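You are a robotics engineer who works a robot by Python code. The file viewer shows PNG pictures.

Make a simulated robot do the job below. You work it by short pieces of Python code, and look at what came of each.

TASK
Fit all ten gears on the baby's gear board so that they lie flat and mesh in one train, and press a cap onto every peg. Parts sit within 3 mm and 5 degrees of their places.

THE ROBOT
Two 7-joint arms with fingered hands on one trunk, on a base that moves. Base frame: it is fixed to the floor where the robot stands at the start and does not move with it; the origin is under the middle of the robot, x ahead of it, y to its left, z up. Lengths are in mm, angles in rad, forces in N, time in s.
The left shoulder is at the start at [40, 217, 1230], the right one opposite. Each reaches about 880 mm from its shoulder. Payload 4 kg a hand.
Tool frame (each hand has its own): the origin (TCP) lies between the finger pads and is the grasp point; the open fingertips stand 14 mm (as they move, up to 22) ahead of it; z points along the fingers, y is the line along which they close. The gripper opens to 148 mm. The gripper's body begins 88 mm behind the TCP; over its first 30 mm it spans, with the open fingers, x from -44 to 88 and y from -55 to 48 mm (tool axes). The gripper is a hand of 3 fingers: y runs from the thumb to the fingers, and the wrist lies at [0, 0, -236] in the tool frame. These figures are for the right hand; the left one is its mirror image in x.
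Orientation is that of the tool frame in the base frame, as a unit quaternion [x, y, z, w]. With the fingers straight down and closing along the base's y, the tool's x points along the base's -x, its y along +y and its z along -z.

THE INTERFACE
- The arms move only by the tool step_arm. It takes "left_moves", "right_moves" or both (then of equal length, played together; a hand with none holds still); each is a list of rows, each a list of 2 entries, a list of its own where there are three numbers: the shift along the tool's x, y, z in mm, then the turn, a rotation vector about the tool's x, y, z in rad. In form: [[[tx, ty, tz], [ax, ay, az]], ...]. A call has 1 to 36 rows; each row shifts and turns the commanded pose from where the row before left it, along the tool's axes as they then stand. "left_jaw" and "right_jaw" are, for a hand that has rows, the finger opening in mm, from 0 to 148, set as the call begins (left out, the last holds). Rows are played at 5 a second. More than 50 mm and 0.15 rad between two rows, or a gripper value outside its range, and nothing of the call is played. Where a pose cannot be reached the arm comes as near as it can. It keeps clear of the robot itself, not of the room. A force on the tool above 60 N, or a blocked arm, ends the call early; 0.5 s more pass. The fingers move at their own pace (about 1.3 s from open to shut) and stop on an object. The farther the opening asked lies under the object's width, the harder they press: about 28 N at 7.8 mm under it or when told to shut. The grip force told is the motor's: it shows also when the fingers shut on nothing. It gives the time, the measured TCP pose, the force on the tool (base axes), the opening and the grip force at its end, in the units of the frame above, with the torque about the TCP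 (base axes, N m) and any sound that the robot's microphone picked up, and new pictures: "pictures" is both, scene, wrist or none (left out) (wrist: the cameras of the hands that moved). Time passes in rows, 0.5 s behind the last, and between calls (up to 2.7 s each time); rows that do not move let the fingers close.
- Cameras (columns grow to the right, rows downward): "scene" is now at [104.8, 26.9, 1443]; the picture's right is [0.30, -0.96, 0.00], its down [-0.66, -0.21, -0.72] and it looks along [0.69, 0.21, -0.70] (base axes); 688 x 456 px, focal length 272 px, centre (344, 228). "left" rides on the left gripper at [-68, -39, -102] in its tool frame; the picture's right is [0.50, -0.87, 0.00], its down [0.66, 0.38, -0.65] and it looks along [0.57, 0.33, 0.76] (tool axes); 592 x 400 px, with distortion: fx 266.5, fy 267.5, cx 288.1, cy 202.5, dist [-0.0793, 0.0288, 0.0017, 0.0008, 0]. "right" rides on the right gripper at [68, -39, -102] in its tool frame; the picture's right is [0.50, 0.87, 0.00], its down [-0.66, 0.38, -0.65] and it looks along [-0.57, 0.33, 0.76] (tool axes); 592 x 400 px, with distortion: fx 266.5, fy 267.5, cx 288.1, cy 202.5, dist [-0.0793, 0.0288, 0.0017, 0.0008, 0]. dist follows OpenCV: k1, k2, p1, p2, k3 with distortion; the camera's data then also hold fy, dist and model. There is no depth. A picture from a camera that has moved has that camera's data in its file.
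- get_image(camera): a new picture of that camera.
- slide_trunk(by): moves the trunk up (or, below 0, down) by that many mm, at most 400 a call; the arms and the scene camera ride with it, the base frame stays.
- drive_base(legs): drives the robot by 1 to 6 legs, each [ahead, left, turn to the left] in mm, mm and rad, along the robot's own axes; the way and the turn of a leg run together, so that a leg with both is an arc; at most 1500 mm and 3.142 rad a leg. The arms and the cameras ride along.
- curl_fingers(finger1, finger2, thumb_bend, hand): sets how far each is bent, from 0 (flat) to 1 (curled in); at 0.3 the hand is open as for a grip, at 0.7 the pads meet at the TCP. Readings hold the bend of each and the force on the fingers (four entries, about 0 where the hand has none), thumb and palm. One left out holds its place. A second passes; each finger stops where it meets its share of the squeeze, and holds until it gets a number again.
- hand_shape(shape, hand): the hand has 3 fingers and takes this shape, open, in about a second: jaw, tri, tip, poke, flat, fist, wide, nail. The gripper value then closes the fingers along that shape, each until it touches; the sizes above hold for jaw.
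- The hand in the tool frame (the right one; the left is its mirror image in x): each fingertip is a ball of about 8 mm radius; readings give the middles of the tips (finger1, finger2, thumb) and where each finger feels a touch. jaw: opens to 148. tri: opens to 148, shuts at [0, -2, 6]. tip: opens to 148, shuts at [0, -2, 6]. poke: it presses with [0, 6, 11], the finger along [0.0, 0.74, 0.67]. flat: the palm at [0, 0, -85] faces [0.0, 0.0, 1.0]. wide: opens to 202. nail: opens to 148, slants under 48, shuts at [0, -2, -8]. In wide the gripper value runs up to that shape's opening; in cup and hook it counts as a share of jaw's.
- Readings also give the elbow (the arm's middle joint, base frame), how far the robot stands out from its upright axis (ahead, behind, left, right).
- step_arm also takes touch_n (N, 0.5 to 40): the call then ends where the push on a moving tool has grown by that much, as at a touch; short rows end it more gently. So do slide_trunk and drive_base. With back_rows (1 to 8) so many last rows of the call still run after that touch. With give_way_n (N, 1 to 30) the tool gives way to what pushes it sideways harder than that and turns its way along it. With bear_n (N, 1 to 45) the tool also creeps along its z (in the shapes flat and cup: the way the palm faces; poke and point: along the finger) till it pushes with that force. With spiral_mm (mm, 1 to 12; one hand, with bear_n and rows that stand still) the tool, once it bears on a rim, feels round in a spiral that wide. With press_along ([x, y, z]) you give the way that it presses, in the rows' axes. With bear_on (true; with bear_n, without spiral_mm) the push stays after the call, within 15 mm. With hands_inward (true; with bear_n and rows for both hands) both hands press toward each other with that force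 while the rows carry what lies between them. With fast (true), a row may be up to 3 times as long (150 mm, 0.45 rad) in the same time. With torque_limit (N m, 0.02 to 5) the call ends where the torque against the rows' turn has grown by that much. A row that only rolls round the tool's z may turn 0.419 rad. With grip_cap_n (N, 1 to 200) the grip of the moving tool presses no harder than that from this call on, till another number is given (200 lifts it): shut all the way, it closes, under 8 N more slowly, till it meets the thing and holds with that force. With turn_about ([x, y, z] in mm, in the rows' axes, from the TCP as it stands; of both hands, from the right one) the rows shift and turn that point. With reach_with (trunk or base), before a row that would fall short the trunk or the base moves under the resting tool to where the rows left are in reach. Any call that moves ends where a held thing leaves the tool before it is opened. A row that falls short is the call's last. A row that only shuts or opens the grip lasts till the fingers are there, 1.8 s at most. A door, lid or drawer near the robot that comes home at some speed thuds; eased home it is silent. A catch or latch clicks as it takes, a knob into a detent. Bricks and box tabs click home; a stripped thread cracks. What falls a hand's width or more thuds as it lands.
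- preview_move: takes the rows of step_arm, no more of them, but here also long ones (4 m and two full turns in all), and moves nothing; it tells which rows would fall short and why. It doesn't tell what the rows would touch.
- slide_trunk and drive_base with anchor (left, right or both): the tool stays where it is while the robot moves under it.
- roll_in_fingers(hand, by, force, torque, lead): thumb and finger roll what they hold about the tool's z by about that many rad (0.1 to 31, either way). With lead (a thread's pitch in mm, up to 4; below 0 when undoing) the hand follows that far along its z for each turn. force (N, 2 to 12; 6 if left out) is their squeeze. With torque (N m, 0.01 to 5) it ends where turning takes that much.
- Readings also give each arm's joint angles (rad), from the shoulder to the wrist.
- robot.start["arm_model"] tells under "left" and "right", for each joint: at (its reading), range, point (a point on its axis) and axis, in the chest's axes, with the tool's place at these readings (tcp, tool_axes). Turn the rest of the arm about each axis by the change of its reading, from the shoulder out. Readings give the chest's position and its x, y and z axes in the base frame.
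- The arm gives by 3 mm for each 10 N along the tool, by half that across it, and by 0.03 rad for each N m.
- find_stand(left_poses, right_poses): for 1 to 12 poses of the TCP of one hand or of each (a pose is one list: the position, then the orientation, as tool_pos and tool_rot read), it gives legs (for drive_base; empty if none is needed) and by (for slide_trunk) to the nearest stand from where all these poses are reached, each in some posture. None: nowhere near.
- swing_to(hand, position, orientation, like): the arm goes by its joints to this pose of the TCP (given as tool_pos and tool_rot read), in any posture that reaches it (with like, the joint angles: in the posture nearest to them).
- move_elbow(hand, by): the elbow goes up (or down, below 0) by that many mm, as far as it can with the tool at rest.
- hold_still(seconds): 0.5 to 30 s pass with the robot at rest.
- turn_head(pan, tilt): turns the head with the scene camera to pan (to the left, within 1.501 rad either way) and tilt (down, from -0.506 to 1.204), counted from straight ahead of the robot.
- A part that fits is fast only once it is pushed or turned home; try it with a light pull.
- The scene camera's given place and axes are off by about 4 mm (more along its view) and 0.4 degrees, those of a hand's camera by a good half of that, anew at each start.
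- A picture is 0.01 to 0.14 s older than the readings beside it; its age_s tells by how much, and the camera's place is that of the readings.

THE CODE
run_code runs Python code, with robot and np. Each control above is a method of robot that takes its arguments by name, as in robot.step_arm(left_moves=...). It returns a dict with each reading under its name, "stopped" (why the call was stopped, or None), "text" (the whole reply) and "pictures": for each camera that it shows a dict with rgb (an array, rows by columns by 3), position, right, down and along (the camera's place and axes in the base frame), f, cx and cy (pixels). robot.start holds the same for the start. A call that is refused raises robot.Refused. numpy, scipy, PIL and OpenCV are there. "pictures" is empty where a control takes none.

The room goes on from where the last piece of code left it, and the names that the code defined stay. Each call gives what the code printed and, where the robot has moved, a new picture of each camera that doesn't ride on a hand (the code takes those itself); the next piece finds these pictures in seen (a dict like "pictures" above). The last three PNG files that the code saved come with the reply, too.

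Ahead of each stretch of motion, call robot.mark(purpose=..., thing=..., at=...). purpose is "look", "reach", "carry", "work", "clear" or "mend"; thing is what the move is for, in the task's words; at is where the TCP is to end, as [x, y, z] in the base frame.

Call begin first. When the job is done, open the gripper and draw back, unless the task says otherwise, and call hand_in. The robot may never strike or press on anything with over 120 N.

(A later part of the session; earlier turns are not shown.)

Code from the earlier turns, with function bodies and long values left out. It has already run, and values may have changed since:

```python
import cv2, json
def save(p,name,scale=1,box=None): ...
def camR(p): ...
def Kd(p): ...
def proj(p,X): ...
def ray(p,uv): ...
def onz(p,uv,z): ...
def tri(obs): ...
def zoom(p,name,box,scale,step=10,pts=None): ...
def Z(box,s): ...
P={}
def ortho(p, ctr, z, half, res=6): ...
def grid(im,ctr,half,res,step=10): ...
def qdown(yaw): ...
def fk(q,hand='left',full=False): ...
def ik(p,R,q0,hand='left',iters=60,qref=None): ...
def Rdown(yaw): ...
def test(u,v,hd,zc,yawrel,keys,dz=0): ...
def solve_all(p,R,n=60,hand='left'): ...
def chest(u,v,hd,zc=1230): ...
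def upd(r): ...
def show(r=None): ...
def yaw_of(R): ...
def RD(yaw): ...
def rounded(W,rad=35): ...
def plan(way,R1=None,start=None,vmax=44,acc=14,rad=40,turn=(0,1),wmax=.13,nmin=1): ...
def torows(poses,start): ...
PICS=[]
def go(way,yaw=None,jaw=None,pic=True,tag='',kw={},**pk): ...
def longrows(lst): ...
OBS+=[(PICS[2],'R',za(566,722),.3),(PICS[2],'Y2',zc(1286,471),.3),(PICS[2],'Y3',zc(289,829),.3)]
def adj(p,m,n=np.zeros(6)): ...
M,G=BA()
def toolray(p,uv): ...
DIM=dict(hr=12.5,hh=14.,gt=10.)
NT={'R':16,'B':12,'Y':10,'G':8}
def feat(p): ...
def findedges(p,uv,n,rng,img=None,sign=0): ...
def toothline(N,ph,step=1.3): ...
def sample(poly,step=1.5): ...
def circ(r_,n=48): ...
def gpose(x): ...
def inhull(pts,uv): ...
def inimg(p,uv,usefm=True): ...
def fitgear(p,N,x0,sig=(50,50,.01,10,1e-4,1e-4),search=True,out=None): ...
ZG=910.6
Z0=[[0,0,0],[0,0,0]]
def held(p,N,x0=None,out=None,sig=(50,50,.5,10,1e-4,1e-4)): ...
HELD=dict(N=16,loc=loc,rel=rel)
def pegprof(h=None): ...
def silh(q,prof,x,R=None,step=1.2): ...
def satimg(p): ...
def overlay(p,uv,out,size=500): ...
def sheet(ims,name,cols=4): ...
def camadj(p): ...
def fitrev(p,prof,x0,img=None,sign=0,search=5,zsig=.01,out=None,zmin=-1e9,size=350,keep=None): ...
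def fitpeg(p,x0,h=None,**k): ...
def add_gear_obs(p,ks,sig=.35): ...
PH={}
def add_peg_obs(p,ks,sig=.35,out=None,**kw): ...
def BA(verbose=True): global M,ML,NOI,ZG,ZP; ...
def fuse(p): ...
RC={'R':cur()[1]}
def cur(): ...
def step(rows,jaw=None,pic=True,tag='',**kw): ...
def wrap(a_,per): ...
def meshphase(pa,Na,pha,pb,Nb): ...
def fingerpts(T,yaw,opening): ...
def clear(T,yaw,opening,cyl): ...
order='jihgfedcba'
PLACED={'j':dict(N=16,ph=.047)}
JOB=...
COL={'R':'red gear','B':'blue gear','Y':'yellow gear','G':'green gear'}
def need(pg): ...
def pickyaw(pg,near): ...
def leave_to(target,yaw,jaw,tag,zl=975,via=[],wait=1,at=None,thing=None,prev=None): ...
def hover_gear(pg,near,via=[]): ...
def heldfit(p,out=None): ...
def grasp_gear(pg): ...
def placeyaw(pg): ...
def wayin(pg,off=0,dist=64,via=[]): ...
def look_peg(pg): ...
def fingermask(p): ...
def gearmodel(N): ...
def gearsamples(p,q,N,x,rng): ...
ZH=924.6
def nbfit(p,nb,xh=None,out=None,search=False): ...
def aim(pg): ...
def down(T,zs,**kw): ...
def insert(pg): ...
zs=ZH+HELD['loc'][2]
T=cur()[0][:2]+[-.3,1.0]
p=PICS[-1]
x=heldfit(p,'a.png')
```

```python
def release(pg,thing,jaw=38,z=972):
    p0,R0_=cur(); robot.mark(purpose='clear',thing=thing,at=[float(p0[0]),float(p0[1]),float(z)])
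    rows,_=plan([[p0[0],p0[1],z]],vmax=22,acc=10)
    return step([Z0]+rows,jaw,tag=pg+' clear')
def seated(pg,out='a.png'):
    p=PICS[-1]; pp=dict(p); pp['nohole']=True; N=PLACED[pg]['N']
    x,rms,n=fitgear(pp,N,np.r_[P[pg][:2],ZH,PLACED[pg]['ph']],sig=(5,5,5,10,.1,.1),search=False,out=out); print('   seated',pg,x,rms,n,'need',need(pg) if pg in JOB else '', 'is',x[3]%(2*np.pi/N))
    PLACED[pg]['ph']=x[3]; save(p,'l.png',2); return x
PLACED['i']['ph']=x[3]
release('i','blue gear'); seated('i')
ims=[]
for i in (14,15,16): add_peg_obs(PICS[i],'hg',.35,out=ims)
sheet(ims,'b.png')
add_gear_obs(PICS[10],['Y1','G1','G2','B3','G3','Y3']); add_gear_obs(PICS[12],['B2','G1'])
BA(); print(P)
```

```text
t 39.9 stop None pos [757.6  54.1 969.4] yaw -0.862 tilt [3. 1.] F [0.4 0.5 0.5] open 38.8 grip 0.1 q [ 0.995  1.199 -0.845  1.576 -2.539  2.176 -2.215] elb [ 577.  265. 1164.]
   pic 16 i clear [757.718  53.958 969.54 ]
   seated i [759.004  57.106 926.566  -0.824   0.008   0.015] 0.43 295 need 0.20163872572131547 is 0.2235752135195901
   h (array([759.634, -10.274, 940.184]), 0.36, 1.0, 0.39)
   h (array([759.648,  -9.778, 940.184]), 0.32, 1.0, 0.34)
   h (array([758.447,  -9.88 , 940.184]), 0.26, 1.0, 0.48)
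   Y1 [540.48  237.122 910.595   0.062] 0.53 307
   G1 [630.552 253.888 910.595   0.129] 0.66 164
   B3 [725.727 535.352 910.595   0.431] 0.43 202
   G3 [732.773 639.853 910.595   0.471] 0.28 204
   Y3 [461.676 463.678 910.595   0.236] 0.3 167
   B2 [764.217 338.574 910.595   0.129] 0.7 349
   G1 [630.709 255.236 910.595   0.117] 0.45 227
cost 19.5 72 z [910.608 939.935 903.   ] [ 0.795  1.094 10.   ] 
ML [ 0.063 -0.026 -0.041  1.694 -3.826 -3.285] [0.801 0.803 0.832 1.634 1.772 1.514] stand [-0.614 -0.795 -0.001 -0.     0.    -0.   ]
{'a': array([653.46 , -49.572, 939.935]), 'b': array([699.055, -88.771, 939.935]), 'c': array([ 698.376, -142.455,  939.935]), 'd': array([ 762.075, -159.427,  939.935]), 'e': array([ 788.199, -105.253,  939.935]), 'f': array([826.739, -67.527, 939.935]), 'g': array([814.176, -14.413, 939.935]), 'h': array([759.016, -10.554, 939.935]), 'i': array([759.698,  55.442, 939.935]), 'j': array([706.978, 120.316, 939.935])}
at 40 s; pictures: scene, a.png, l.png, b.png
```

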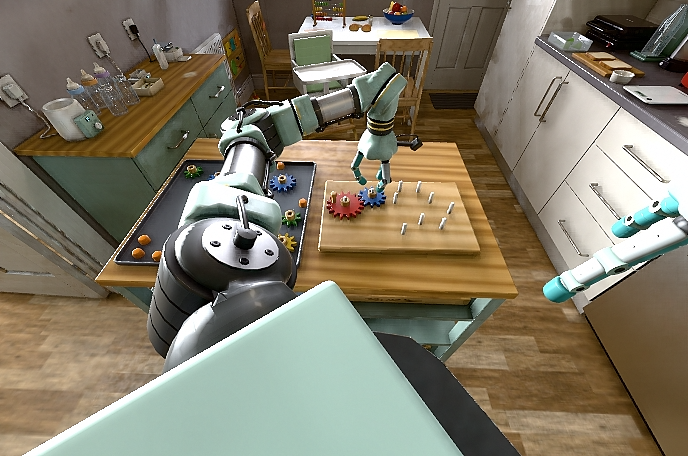

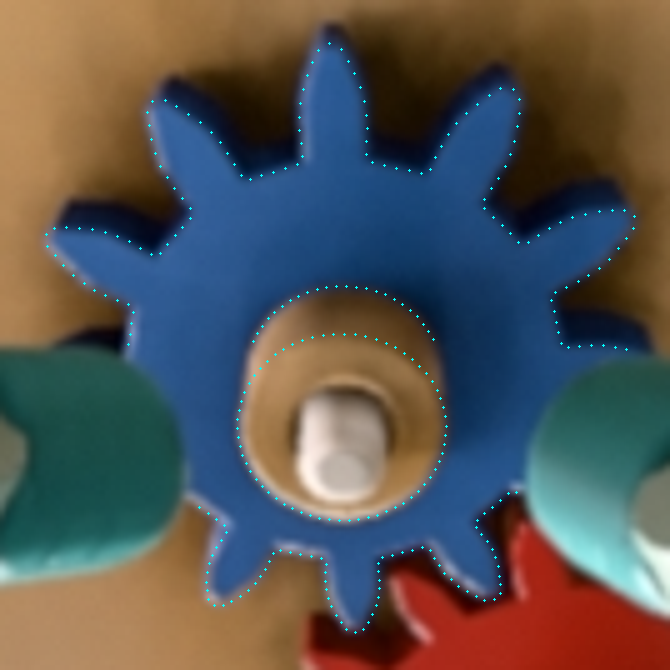

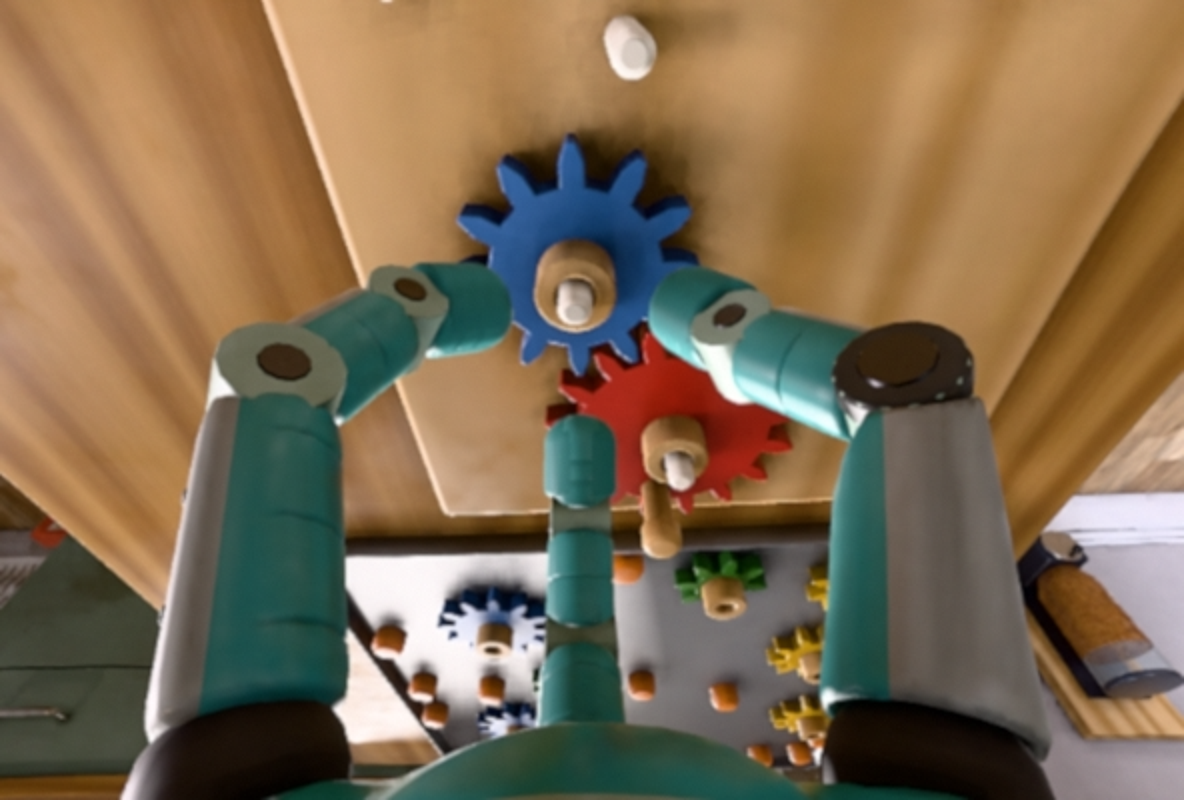

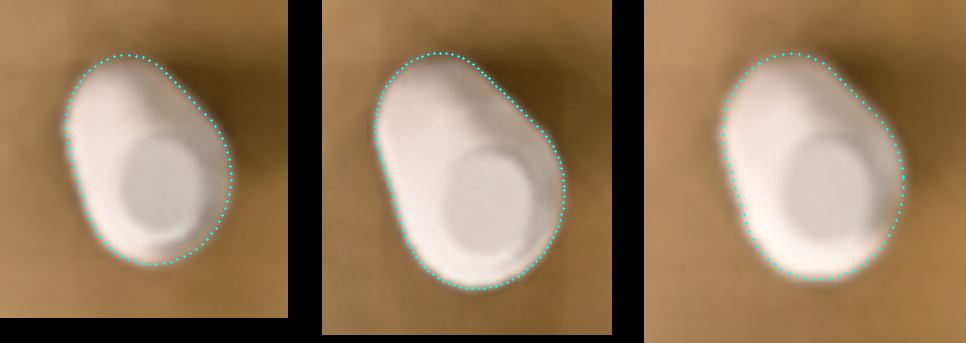

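```python
for i,pg,N,ph in ((8,'j',16,.047),(9,'j',16,.047),(14,'i',12,.21),(15,'i',12,.21)):
    p=PICS[i]; p['nohole']=i!=14; p.pop('fm',None)
    x,rms,n=fitgear(p,N,np.r_[P[pg][:2],p['tp'][2]-1.4,ph],sig=(50,50,.7,10,.015,.015),search=False)
    bot=x[:3]+gpose(x).apply([0,0,-18.]); print(i,x,'bias tool',p['tR'].inv().apply(np.r_[bot[:2]-P[pg][:2],0]))
def hover_gear(pg,near,via=[]):
    g=JOB[pg][0]; y=pickyaw(pg,near); p0,_=cur()
    robot.mark(purpose='reach',thing=COL[g[0]],at=[float(G[g][0]),float(G[g][1]),912.])
    mid=(p0+np.r_[G[g][:2],962])/2; mid[2]=985
    go((via or [mid])+[[*G[g][:2],962]],y,jaw=38,tag=g+' hover',rad=150,turn=(0,.95))
    p=PICS[-1]; x,rms,n=fitgear(p,NT[g[0]],np.r_[G[g][:2],ZG],search=3,out='a.png'); print('   seen',g,x[:4],rms,n,'was',G[g][:2],PH[g])
    assert rms<.7 and np.linalg.norm(x[:2]-G[g][:2])<5
    OBS.append((p,g,proj(camadj(p),x[:3])[0],.3)); PH[g]=x[3]; G[g][:2]=x[:2]
    save(p,'l.png',2)
hover_gear('h',0.1)
```

```text
8 [707.251 120.184 925.565   0.053   0.001   0.013] bias tool [-0.045 -0.118 -0.   ]
9 [705.888 120.759 925.573   0.05   -0.003   0.004] bias tool [1.157 0.402 0.002]
14 [760.36   55.676 959.076   0.208   0.      0.021] bias tool [-0.01   0.375  0.001]
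15 [760.458  56.701 925.395   0.205  -0.005   0.005] bias tool [0.456 1.277 0.002]
t 42.3 stop None pos [540.3 237.5 962.5] yaw -0.134 tilt [ 4. -0.] F [-0.8  0.5 -0.8] open 38.8 grip 0.1 q [ 0.702  2.107 -1.257  2.351 -1.906  1.117 -0.986] elb [ 392.  414. 1360.]
   pic 17 Y1 hover [540.481 238.28  961.794]
   seen Y1 [540.73  237.26  910.608   0.059] 0.71 308 was [541.086 236.751] 0.06192975037608247
Traceback (most recent call last):
  File "code35", line 15, in <module>
    hover_gear('h',0.1)
    ~~~~~~~~~~^^^^^^^^^
  File "code35", line 12, in hover_gear
    assert rms<.7 and np.linalg.norm(x[:2]-G[g][:2])<5
           ^^^^^^^^^^^^^^^^^^^^^^^^^^^^^^^^^^^^^^^^^^^
AssertionError
at 42 s; pictures: scene, a.png
```

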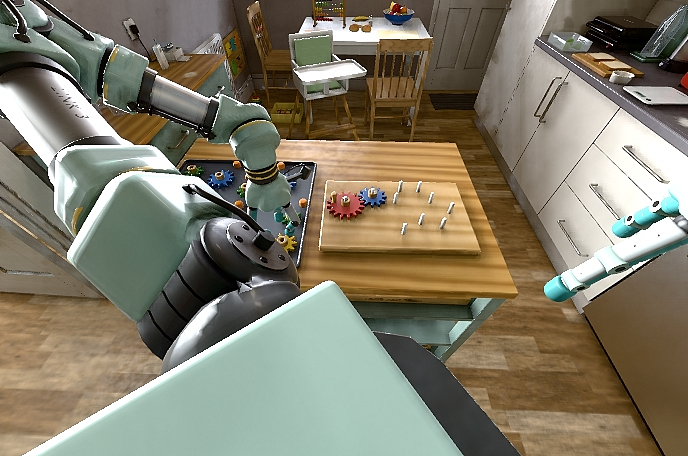

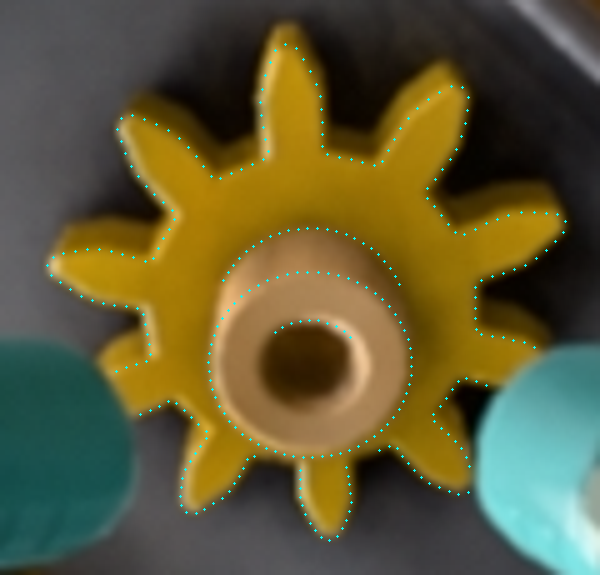

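```python
G['Y1'][:2]=[540.73,237.26]; PH['Y1']=.059
BIAS=np.array([.4,.5,0])
def hover_gear(pg,near,via=[]):
    g=JOB[pg][0]; y=pickyaw(pg,near); p0,_=cur()
    robot.mark(purpose='reach',thing=COL[g[0]],at=[float(G[g][0]),float(G[g][1]),912.])
    mid=(p0+np.r_[G[g][:2],962])/2; mid[2]=990
    go((via or [mid])+[[*G[g][:2],962]],y,jaw=38,tag=g+' hover',rad=150,turn=(0,.95))
    p=PICS[-1]; x,rms,n=fitgear(p,NT[g[0]],np.r_[G[g][:2],ZG],search=3,out='a.png'); print('   seen',g,x[:4],rms,n,'was',G[g][:2],PH[g])
    assert rms<.95 and np.linalg.norm(x[:2]-G[g][:2])<5
    OBS.append((p,g,proj(camadj(p),x[:3])[0],.3)); PH[g]=x[3]; G[g][:2]=x[:2]
    save(p,'l.png',2)
def grasp_gear(pg):
    g=JOB[pg][0]; N=NT[g[0]]; y=pickyaw(pg,yaw_of(RC['R']))
    go([[*G[g][:2],935],[*G[g][:2],912.3]],y,tag=g+' low',vmax=20,acc=8,rad=15,turn=(0,.7),pic=False)
    r=step([Z0]*4,jaw=0,grip_cap_n=20,tag=g+' grip'); p=PICS[-1]
    assert 18<r['left_opening']<25,'grip'
    HELD.update(N=N,loc=np.array([.4,.2,p['tp'][2]-ZG]),rel=PH[g]-yaw_of(p['tR'])); heldfit(p)
def aim(pg):
    p=PICS[-1]; x=heldfit(p); g,yp,nb=JOB[pg]
    xn,rms,n=nbfit(p,nb,x,'c.png')
    if n>60 and rms<.7 and abs(xn[3]-PLACED[nb]['ph'])<.06: PLACED[nb]['ph']=.5*xn[3]+.5*PLACED[nb]['ph']
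    pk=.6*HELD['pegseen'][:2]+.4*P[pg][:2]
    y=placeyaw(pg); bot=p['tR'].inv().apply(x[:3]+gpose(x).apply([0,0,-18.])-p['tp'])-BIAS
    HELD['T']=pk-RD(y).apply(bot)[:2]; HELD['y']=y; print('   T',HELD['T'],'yaw',y,'bot',bot)
grasp_gear('h'); wayin('h',off=np.radians(-15)); aim('h')
```

```text
t 43.9 stop None pos [541.6 237.7 911.5] yaw -0.144 tilt [-2.  0.] F [-0.1  0.5 -1.2] open 38.8 grip 0.0 q [ 0.677  2.    -1.375  2.311 -2.04   1.019 -0.869] elb [ 419.  411. 1334.]
t 45.6 stop None pos [541.3 237.4 911.3] yaw -0.144 tilt [0. 0.] F [ 0.5 -0.2 -1.2] open 21.3 grip 20.1 q [ 0.677  2.    -1.375  2.313 -2.042  1.019 -0.867] elb [ 419.  411. 1334.]
   pic 18 Y1 grip [541.745 236.715 910.922]
   gear [540.267 237.275 910.099   0.065  -0.012  -0.013] 0.45 159 in tool [1.543 0.342 0.824] rel phase 0.208
t 48.3 stop None pos [708.   28.2 987.6] yaw 0.128 tilt [-0.  2.] F [-0.1  0.4  0.4] open 21.2 grip 19.6 q [ 0.965  1.199 -0.778  1.792 -2.58   2.304 -1.101] elb [ 572.  268. 1162.]
   pic 19 Y1 wayin [708.715  27.953 987.351]
   gear [706.295  28.848 984.75    0.339  -0.01   -0.015] 0.47 167 in tool [2.284 1.195 2.604] rel phase 0.211
   peg h (array([759.81 , -10.504, 939.935]), 0.15, 1.0, 0.41) was [759.016 -10.554 939.935]
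   T [761.924 -11.205]
   gear [706.203  28.894 984.605   0.339  -0.01   -0.015] 0.47 167 in tool [2.369 1.252 2.749] rel phase 0.211
   nb i [759.992  56.217 925.84   -0.828] 0.47 350 was [759.698  55.442] -0.824
   T [761.26  -10.823] yaw 0.1288317856114898 bot [ 1.715  0.524 20.746]
at 48 s; pictures: scene, b.png, l.png, c.png
```

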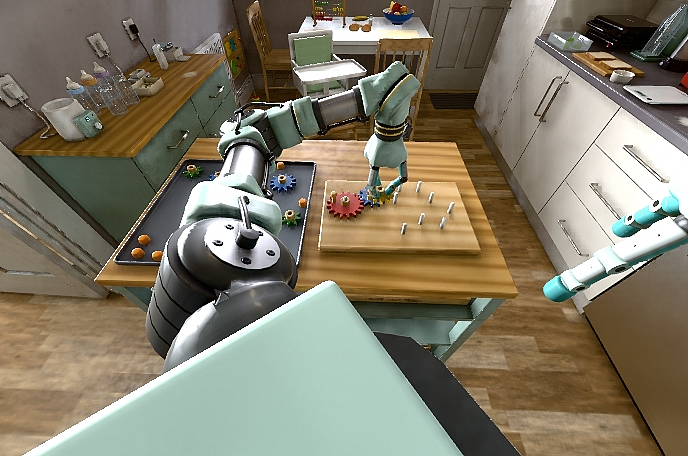

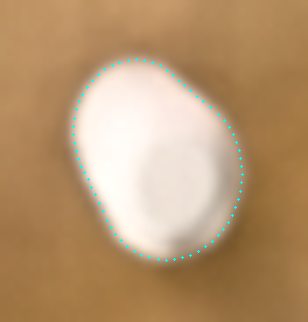

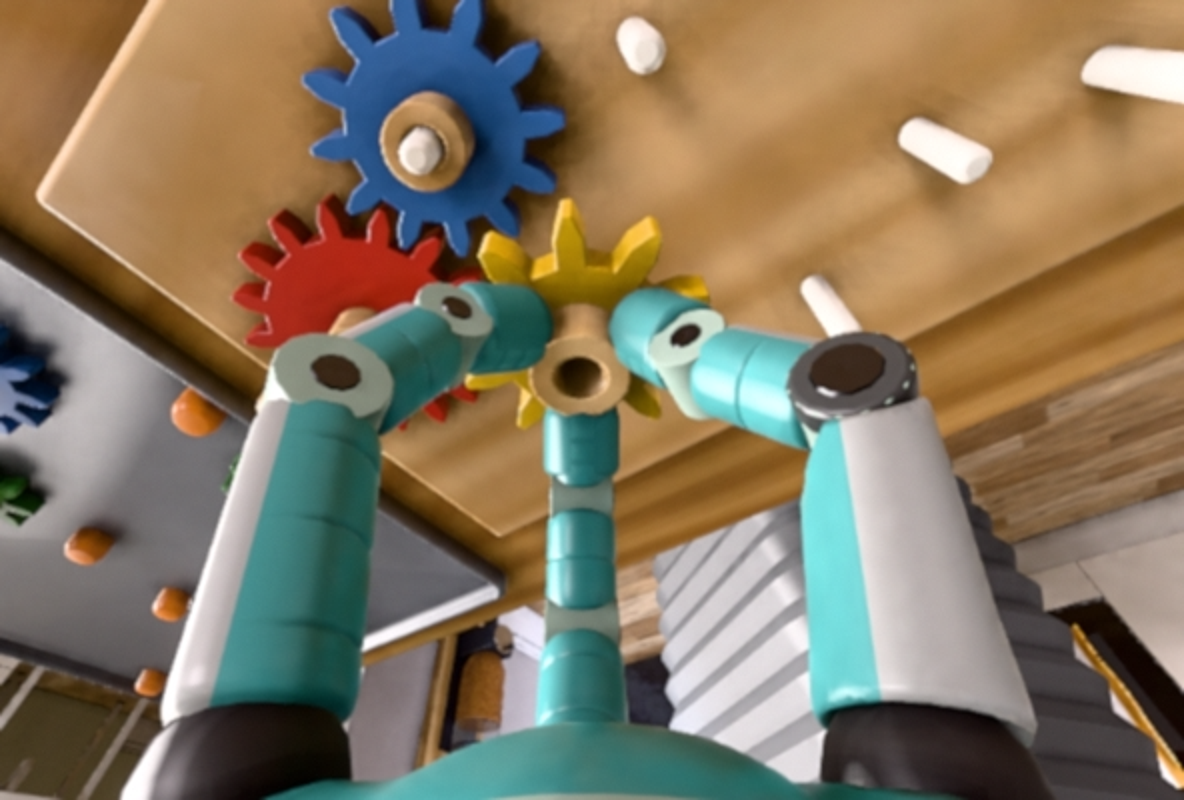

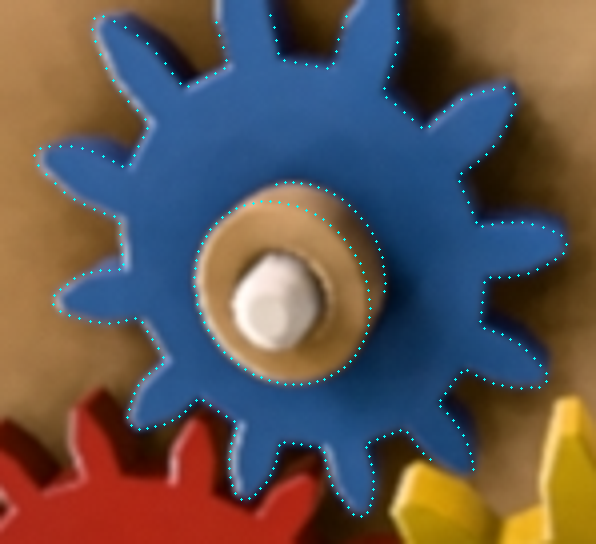

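```python
def heldfit(p,out=None):
    N=HELD['N']; l0=np.r_[HELD['loc'][:2],HELD['lz']]
    x,loc,rel=held(p,N,np.r_[p['tp']+p['tR'].apply(l0),HELD['rel']+yaw_of(p['tR'])],out=out,sig=(50,50,.08,10,.01,.01))
    HELD.update(loc=loc,rel=rel); return x
def grasp_gear(pg):
    g=JOB[pg][0]; N=NT[g[0]]; y=pickyaw(pg,yaw_of(RC['R']))
    go([[*G[g][:2],935],[*G[g][:2],912.5]],y,tag=g+' low',vmax=20,acc=8,rad=15,turn=(0,.7),pic=False)
    r=step([Z0]*4,jaw=0,grip_cap_n=20,tag=g+' grip'); p=PICS[-1]
    assert 18<r['left_opening']<25,'grip'
    lz=.6*(p['tp'][2]-910.2)+.4*1.3
    HELD.update(N=N,lz=lz,loc=np.array([.4,.2,lz]),rel=PH[g]-yaw_of(p['tR'])); heldfit(p)
HELD['lz']=1.0; ZH=925.2
def insert(pg):
    g=JOB[pg][0]; T=HELD['T']; zs=ZH+HELD['lz']
    go([[*T,984],[*T,zs+43]],HELD['y'],tag=g+' over',vmax=25,acc=10,rad=18,turn=(0,.8))
    dy=wrap(HELD['y']-yaw_of(PICS[-1]['tR']),2*np.pi); print('   yaw err',round(dy,3),'xy err',T-cur()[0][:2])
    r=down(T,zs+np.array([40,37,34,31,27,22,17,12,8,4.5,2,.5,-1,-2.2,-3]),touch_n=9,tag=g+' down')
    p=PICS[-1]; p['nohole']=True; x=heldfit(p,'a.png'); save(p,'l.png',2)
    print('   hub top z',x[2],'need ph',need(pg),'is',x[3]%(2*np.pi/HELD['N']),'vs peg',p['tR'].inv().apply(np.r_[x[:2]-P[pg][:2],0]))
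    PLACED[pg]=dict(N=HELD['N'],ph=x[3]); return x
aim('h'); x=insert('h')
```

```text
gear [707.274  28.302 986.318   0.337  -0.003  -0.023] 0.59 162 in tool [1.384 0.53  1.035] rel phase 0.209
   nb i [759.993  56.214 925.848  -0.828] 0.47 350 was [759.698  55.442] -0.826
   T [760.046 -10.36 ] yaw 0.13218621585414128 bot [ 0.57  -0.089 19.03 ]
t 49.8 stop None pos [761.3 -10.4 967.9] yaw 0.128 tilt [0. 0.] F [-0.6  0.1 -1.4] open 21.2 grip 20.2 q [ 1.129  1.063 -0.974  1.513 -2.571  2.19  -1.152] elb [ 598.  218. 1161.]
   pic 20 Y1 over [761.409 -10.326 967.841]
   yaw err 0.004 xy err [-1.363 -0.035]
t 53.1 stop None pos [758.6 -10.2 925.4] yaw 0.128 tilt [2. 0.] F [ 0.6 -0.1  3.4] open 20.9 grip 19.9 q [ 1.025  1.047 -0.944  1.501 -2.553  2.077 -1.098] elb [ 592.  217. 1142.]
   pic 21 Y1 down [759.234 -10.38  925.958]
   gear [758.193  -9.884 924.94    0.317   0.002  -0.005] 0.47 152 in tool [0.97  0.625 1.016] rel phase 0.189
   hub top z 924.9401841921042 need ph 0.3408813644577091 is 0.31727476789178327 vs peg [ 0.731  0.77  -0.001]
at 53 s; pictures: scene, c.png, a.png, l.png
```

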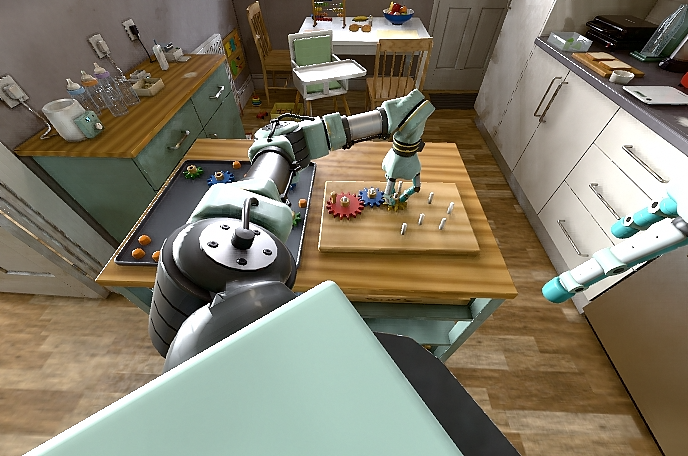

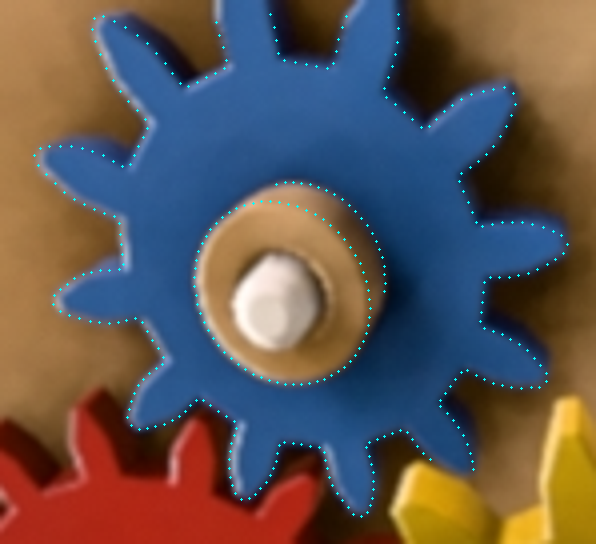

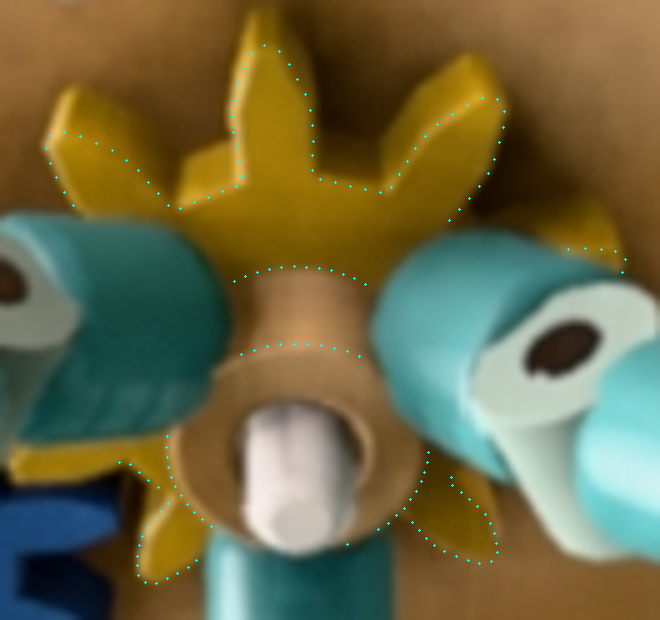

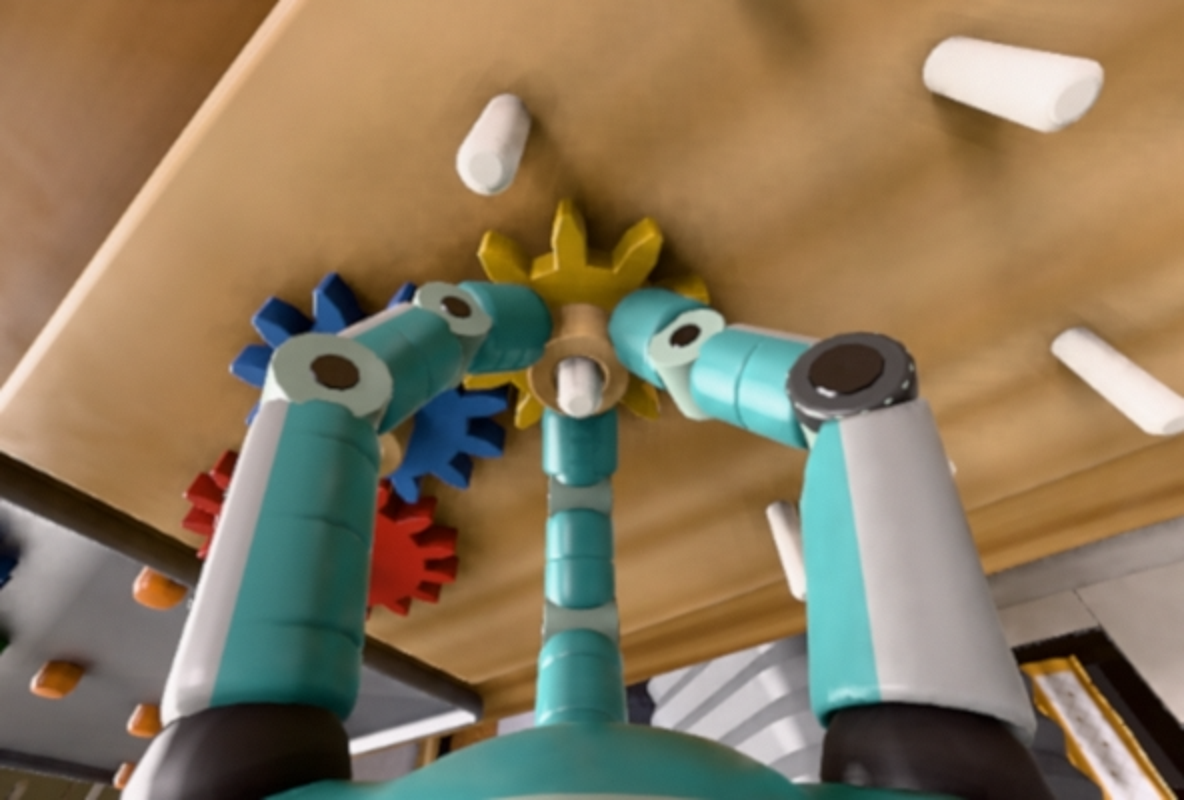

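```python
release('h','yellow gear'); xs=seated('h','s1.png')
ims=[]
for i in (19,20,21,22): add_peg_obs(PICS[i],'gfedcba',.5,out=ims,size=200)
sheet(ims,'s2.png',7)
```

```text
t 55.8 stop None pos [759.3  -9.4 970.3] yaw 0.128 tilt [2. 0.] F [-0.1 -0.4 -0.8] open 38.9 grip 0.0 q [ 1.143  1.07  -0.993  1.524 -2.553  2.182 -1.138] elb [ 597.  217. 1166.]
   pic 22 h clear [759.547 -10.236 970.162]
   seated h [758.546  -9.842 924.41    0.321   0.001   0.   ] 0.57 287 need 0.3408813644577091 is 0.32111787094590327
   b (array([700.21 , -87.652, 939.935]), 0.24, 1.0, 0.43)
   g (array([814.036, -16.247, 939.935]), 0.39, 1.0, 0.24)
   e (array([ 789.263, -105.354,  939.935]), 0.23, 1.0, 0.38)
   c (array([ 701.364, -141.092,  939.935]), 0.34, 1.0, 0.23)
   a (array([657.22 , -49.29 , 939.935]), 0.21, 0.57, 0.43)
   g (array([813.551, -16.217, 939.935]), 0.45, 1.0, 0.09)
   e (array([ 789.151, -104.679,  939.935]), 0.5, 1.0, 0.04)
   g (array([813.86 , -15.957, 939.935]), 0.45, 1.0, 0.34)
   e (array([ 789.077, -105.311,  939.935]), 0.25, 1.0, 0.32)
   c (array([ 700.737, -141.311,  939.935]), 0.35, 1.0, 0.27)
   a (array([656.179, -49.114, 939.935]), 0.2, 0.87, 0.35)
at 56 s; pictures: scene, s1.png, l.png, s2.png
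```

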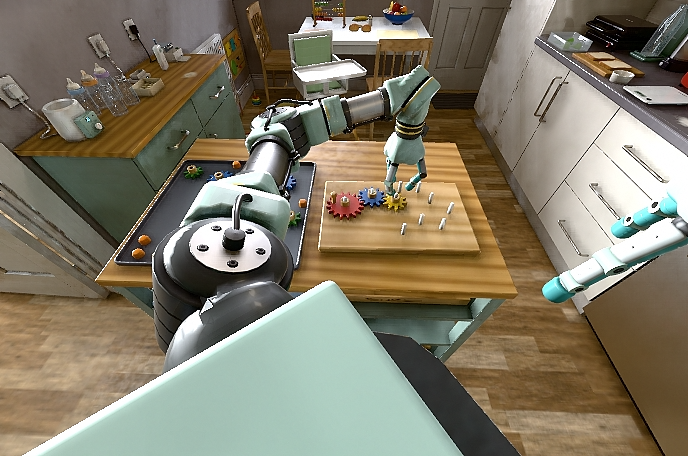

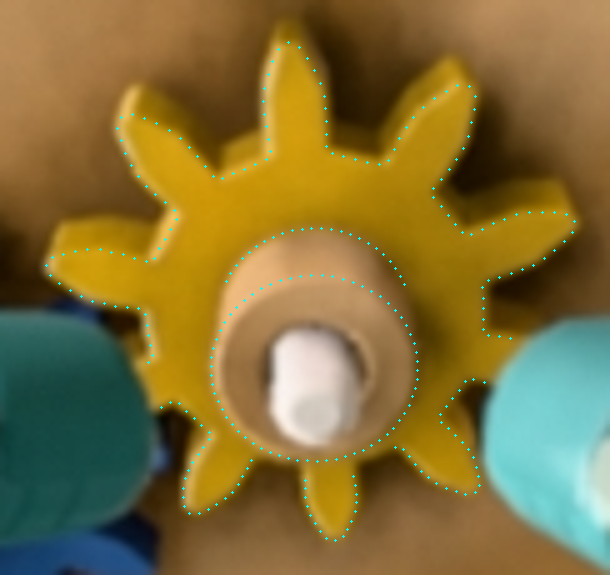

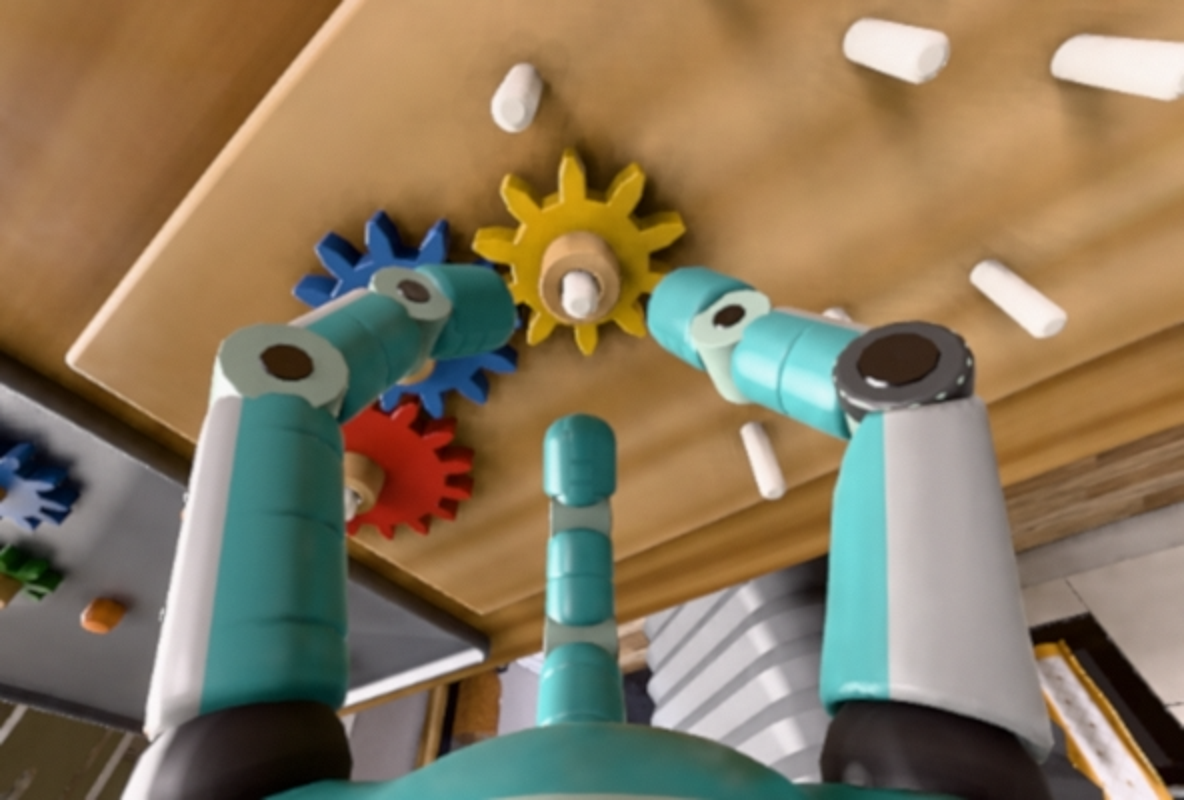

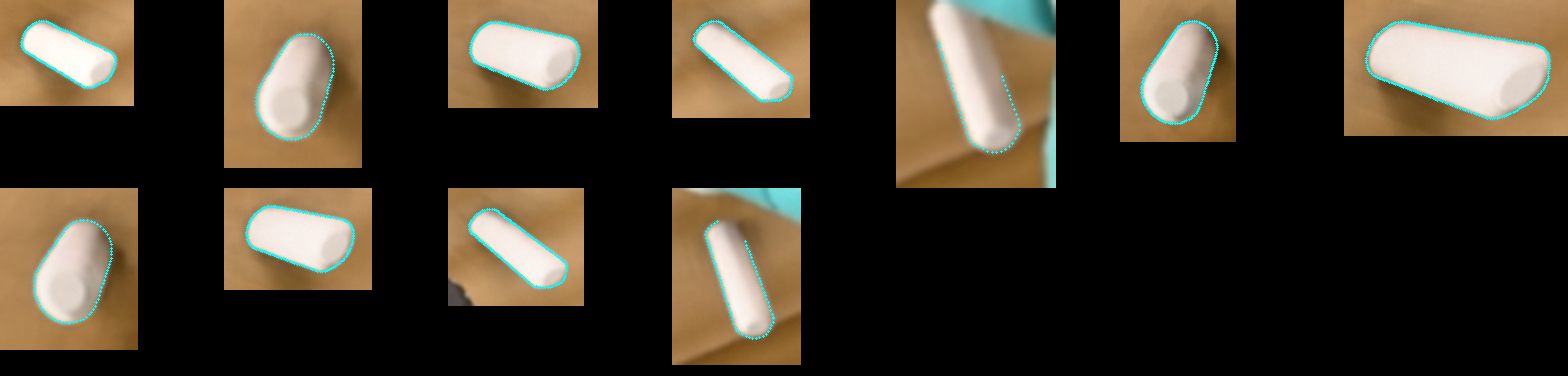

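```python
DIM['hr']=12.55; DIM['ph']=38
BA(); print(P); print([round(np.linalg.norm(P[a_]-P[b_]),1) for a_,b_ in zip(order[:-1],order[1:])])
hover_gear('g',-.4); grasp_gear('g'); wayin('g',off=np.radians(10)); aim('g')
```

```text
cost 23.3 83 z [910.664 938.75  903.   ] [ 0.789  0.918 10.   ] 
ML [-0.628  0.099 -0.011  1.28  -2.293 -3.293] [0.503 0.688 0.713 1.557 1.534 1.422] stand [-0.718 -0.879 -0.001 -0.    -0.    -0.   ]
{'a': array([654.246, -48.9  , 938.75 ]), 'b': array([699.359, -88.179, 938.75 ]), 'c': array([ 699.449, -141.913,  938.75 ]), 'd': array([ 762.547, -159.215,  938.75 ]), 'e': array([ 788.691, -105.377,  938.75 ]), 'f': array([827.318, -67.225, 938.75 ]), 'g': array([813.573, -15.25 , 938.75 ]), 'h': array([759.467, -10.162, 938.75 ]), 'i': array([760.106,  55.928, 938.75 ]), 'j': array([707.07 , 120.881, 938.75 ])}
[np.float64(83.9), np.float64(66.1), np.float64(54.3), np.float64(53.8), np.float64(54.3), np.float64(59.8), np.float64(65.4), np.float64(53.7), np.float64(59.8)]
t 58.2 stop None pos [628.2 252.8 960.1] yaw -0.446 tilt [ 5. -3.] F [ 0.6 -0.9 -0.1] open 38.9 grip 0.0 q [ 0.834  1.943 -1.227  2.019 -1.874  1.344 -1.588] elb [ 425.  418. 1311.]
   pic 23 G1 hover [628.794 252.679 959.942]
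   seen G1 [630.709 253.507 910.664   0.124] 0.48 242 was [630.892 254.102] 0.11744031501490804
t 59.6 stop None pos [631.7 253.3 914.6] yaw -0.441 tilt [ 2. -2.] F [-0.3  0.  -0.3] open 38.9 grip 0.1 q [ 0.812  1.878 -1.33   1.979 -1.899  1.213 -1.522] elb [ 445.  411. 1297.]
t 61.5 stop None pos [631.5 253.1 914.1] yaw -0.441 tilt [ 2. -2.] F [ 0.   0.1 -0.4] open 22.9 grip 20.2 q [ 0.812  1.878 -1.332  1.981 -1.901  1.211 -1.518] elb [ 445.  411. 1297.]
   pic 24 G1 grip [631.328 253.534 913.832]
   gear [631.095 254.211 911.131   0.148  -0.036   0.003] 0.42 101 in tool [0.504 0.515 2.7  ] rel phase 0.589
t 64.3 stop None pos [788.8  44.6 987.9] yaw -0.804 tilt [-1. -2.] F [ 0.   1.  -0.8] open 22.9 grip 20.1 q [ 1.168  1.148 -0.976  1.417 -2.543  2.196 -2.255] elb [ 588.  242. 1178.]
   pic 25 G1 wayin [788.911  45.22  987.473]
   gear [788.959  46.1   984.766  -0.219  -0.038   0.002] 0.53 106 in tool [0.602 0.648 2.706] rel phase 0.587
   peg g (array([813.551, -15.55 , 938.75 ]), 0.11, 0.89, 0.33) was [813.573 -15.25  938.75 ]
   T [813.545 -15.677]
   gear [788.959  46.1   984.765  -0.219  -0.038   0.002] 0.53 106 in tool [0.602 0.648 2.706] rel phase 0.587
   nb h [759.11  -10.042 925.786   0.326] 0.5 293 was [759.467 -10.162] 0.321
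   T [813.609 -15.022] yaw -0.8092537388203871 bot [-0.261 -0.317 20.695]
at 64 s; pictures: scene, b.png, l.png, c.png
```

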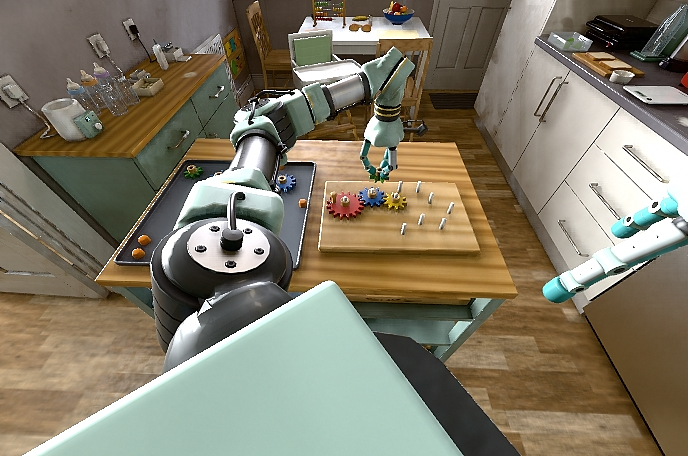

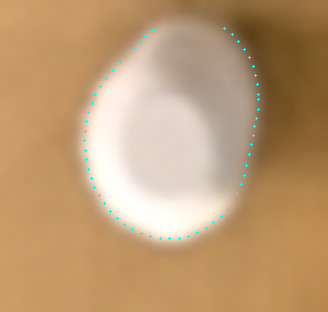

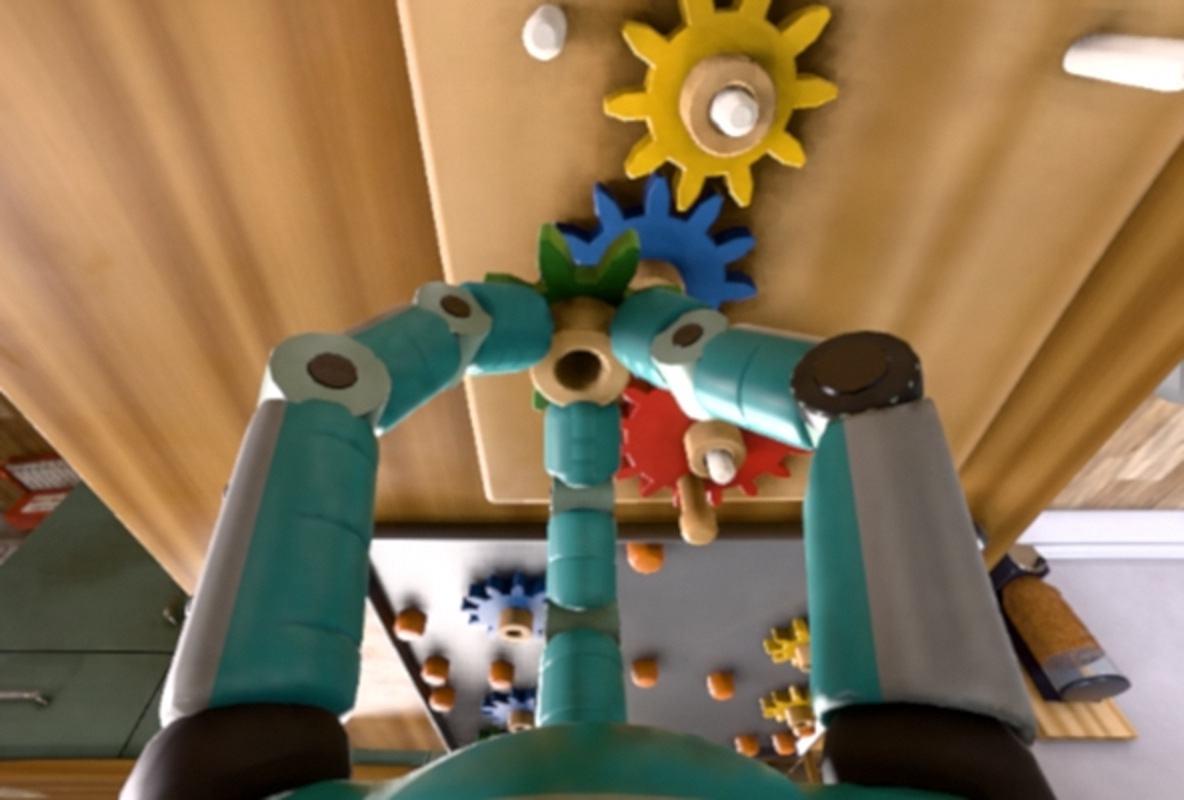

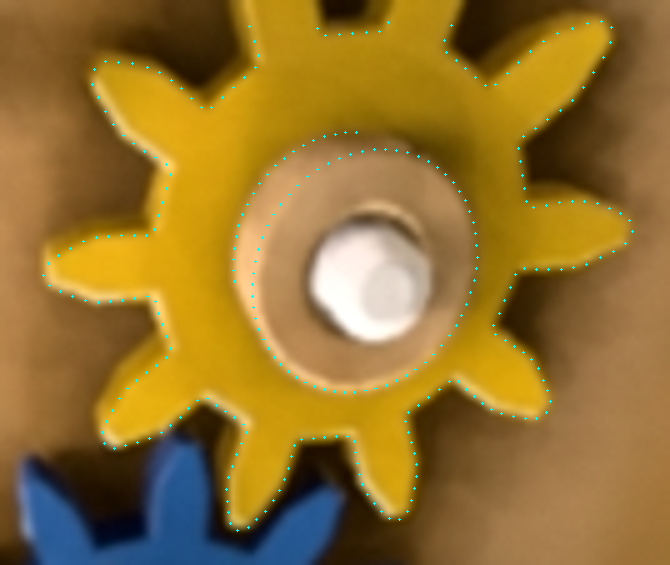

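```python
HELD['T']=np.array([813.56,-15.43])-RD(HELD['y']).apply([.1,0,0])[:2]; HELD['lz']=3.2
x=insert('g')
```

```text
t 65.9 stop None pos [813.3 -14.3 969.9] yaw -0.804 tilt [-1. -2.] F [ 0.  -0.9  0.2] open 23.2 grip 20.2 q [ 1.293  0.983 -1.141  1.213 -2.499  2.094 -2.21 ] elb [ 609.  184. 1183.]
   pic 26 G1 over [813.989 -14.467 970.041]
   yaw err -0.004 xy err [-0.36  -1.036]
t 69.1 stop None pos [812.6 -17.4 929.7] yaw -0.806 tilt [ 3. -3.] F [0.3 1.7 5.2] open 23.2 grip 20.0 q [ 1.199  0.965 -1.112  1.194 -2.475  1.984 -2.161] elb [ 604.  178. 1158.]
   pic 27 G1 down [812.826 -17.744 929.045]
   gear [813.103 -15.911 925.862  -0.218  -0.005   0.013] 0.69 99 in tool [1.14 1.47 3.18] rel phase 0.587
   hub top z 925.8617570052774 need ph 0.5626646340213437 is 0.5669087389886625 vs peg [-0.151 -0.797  0.001]
at 69 s; pictures: scene, a.png, l.png
```

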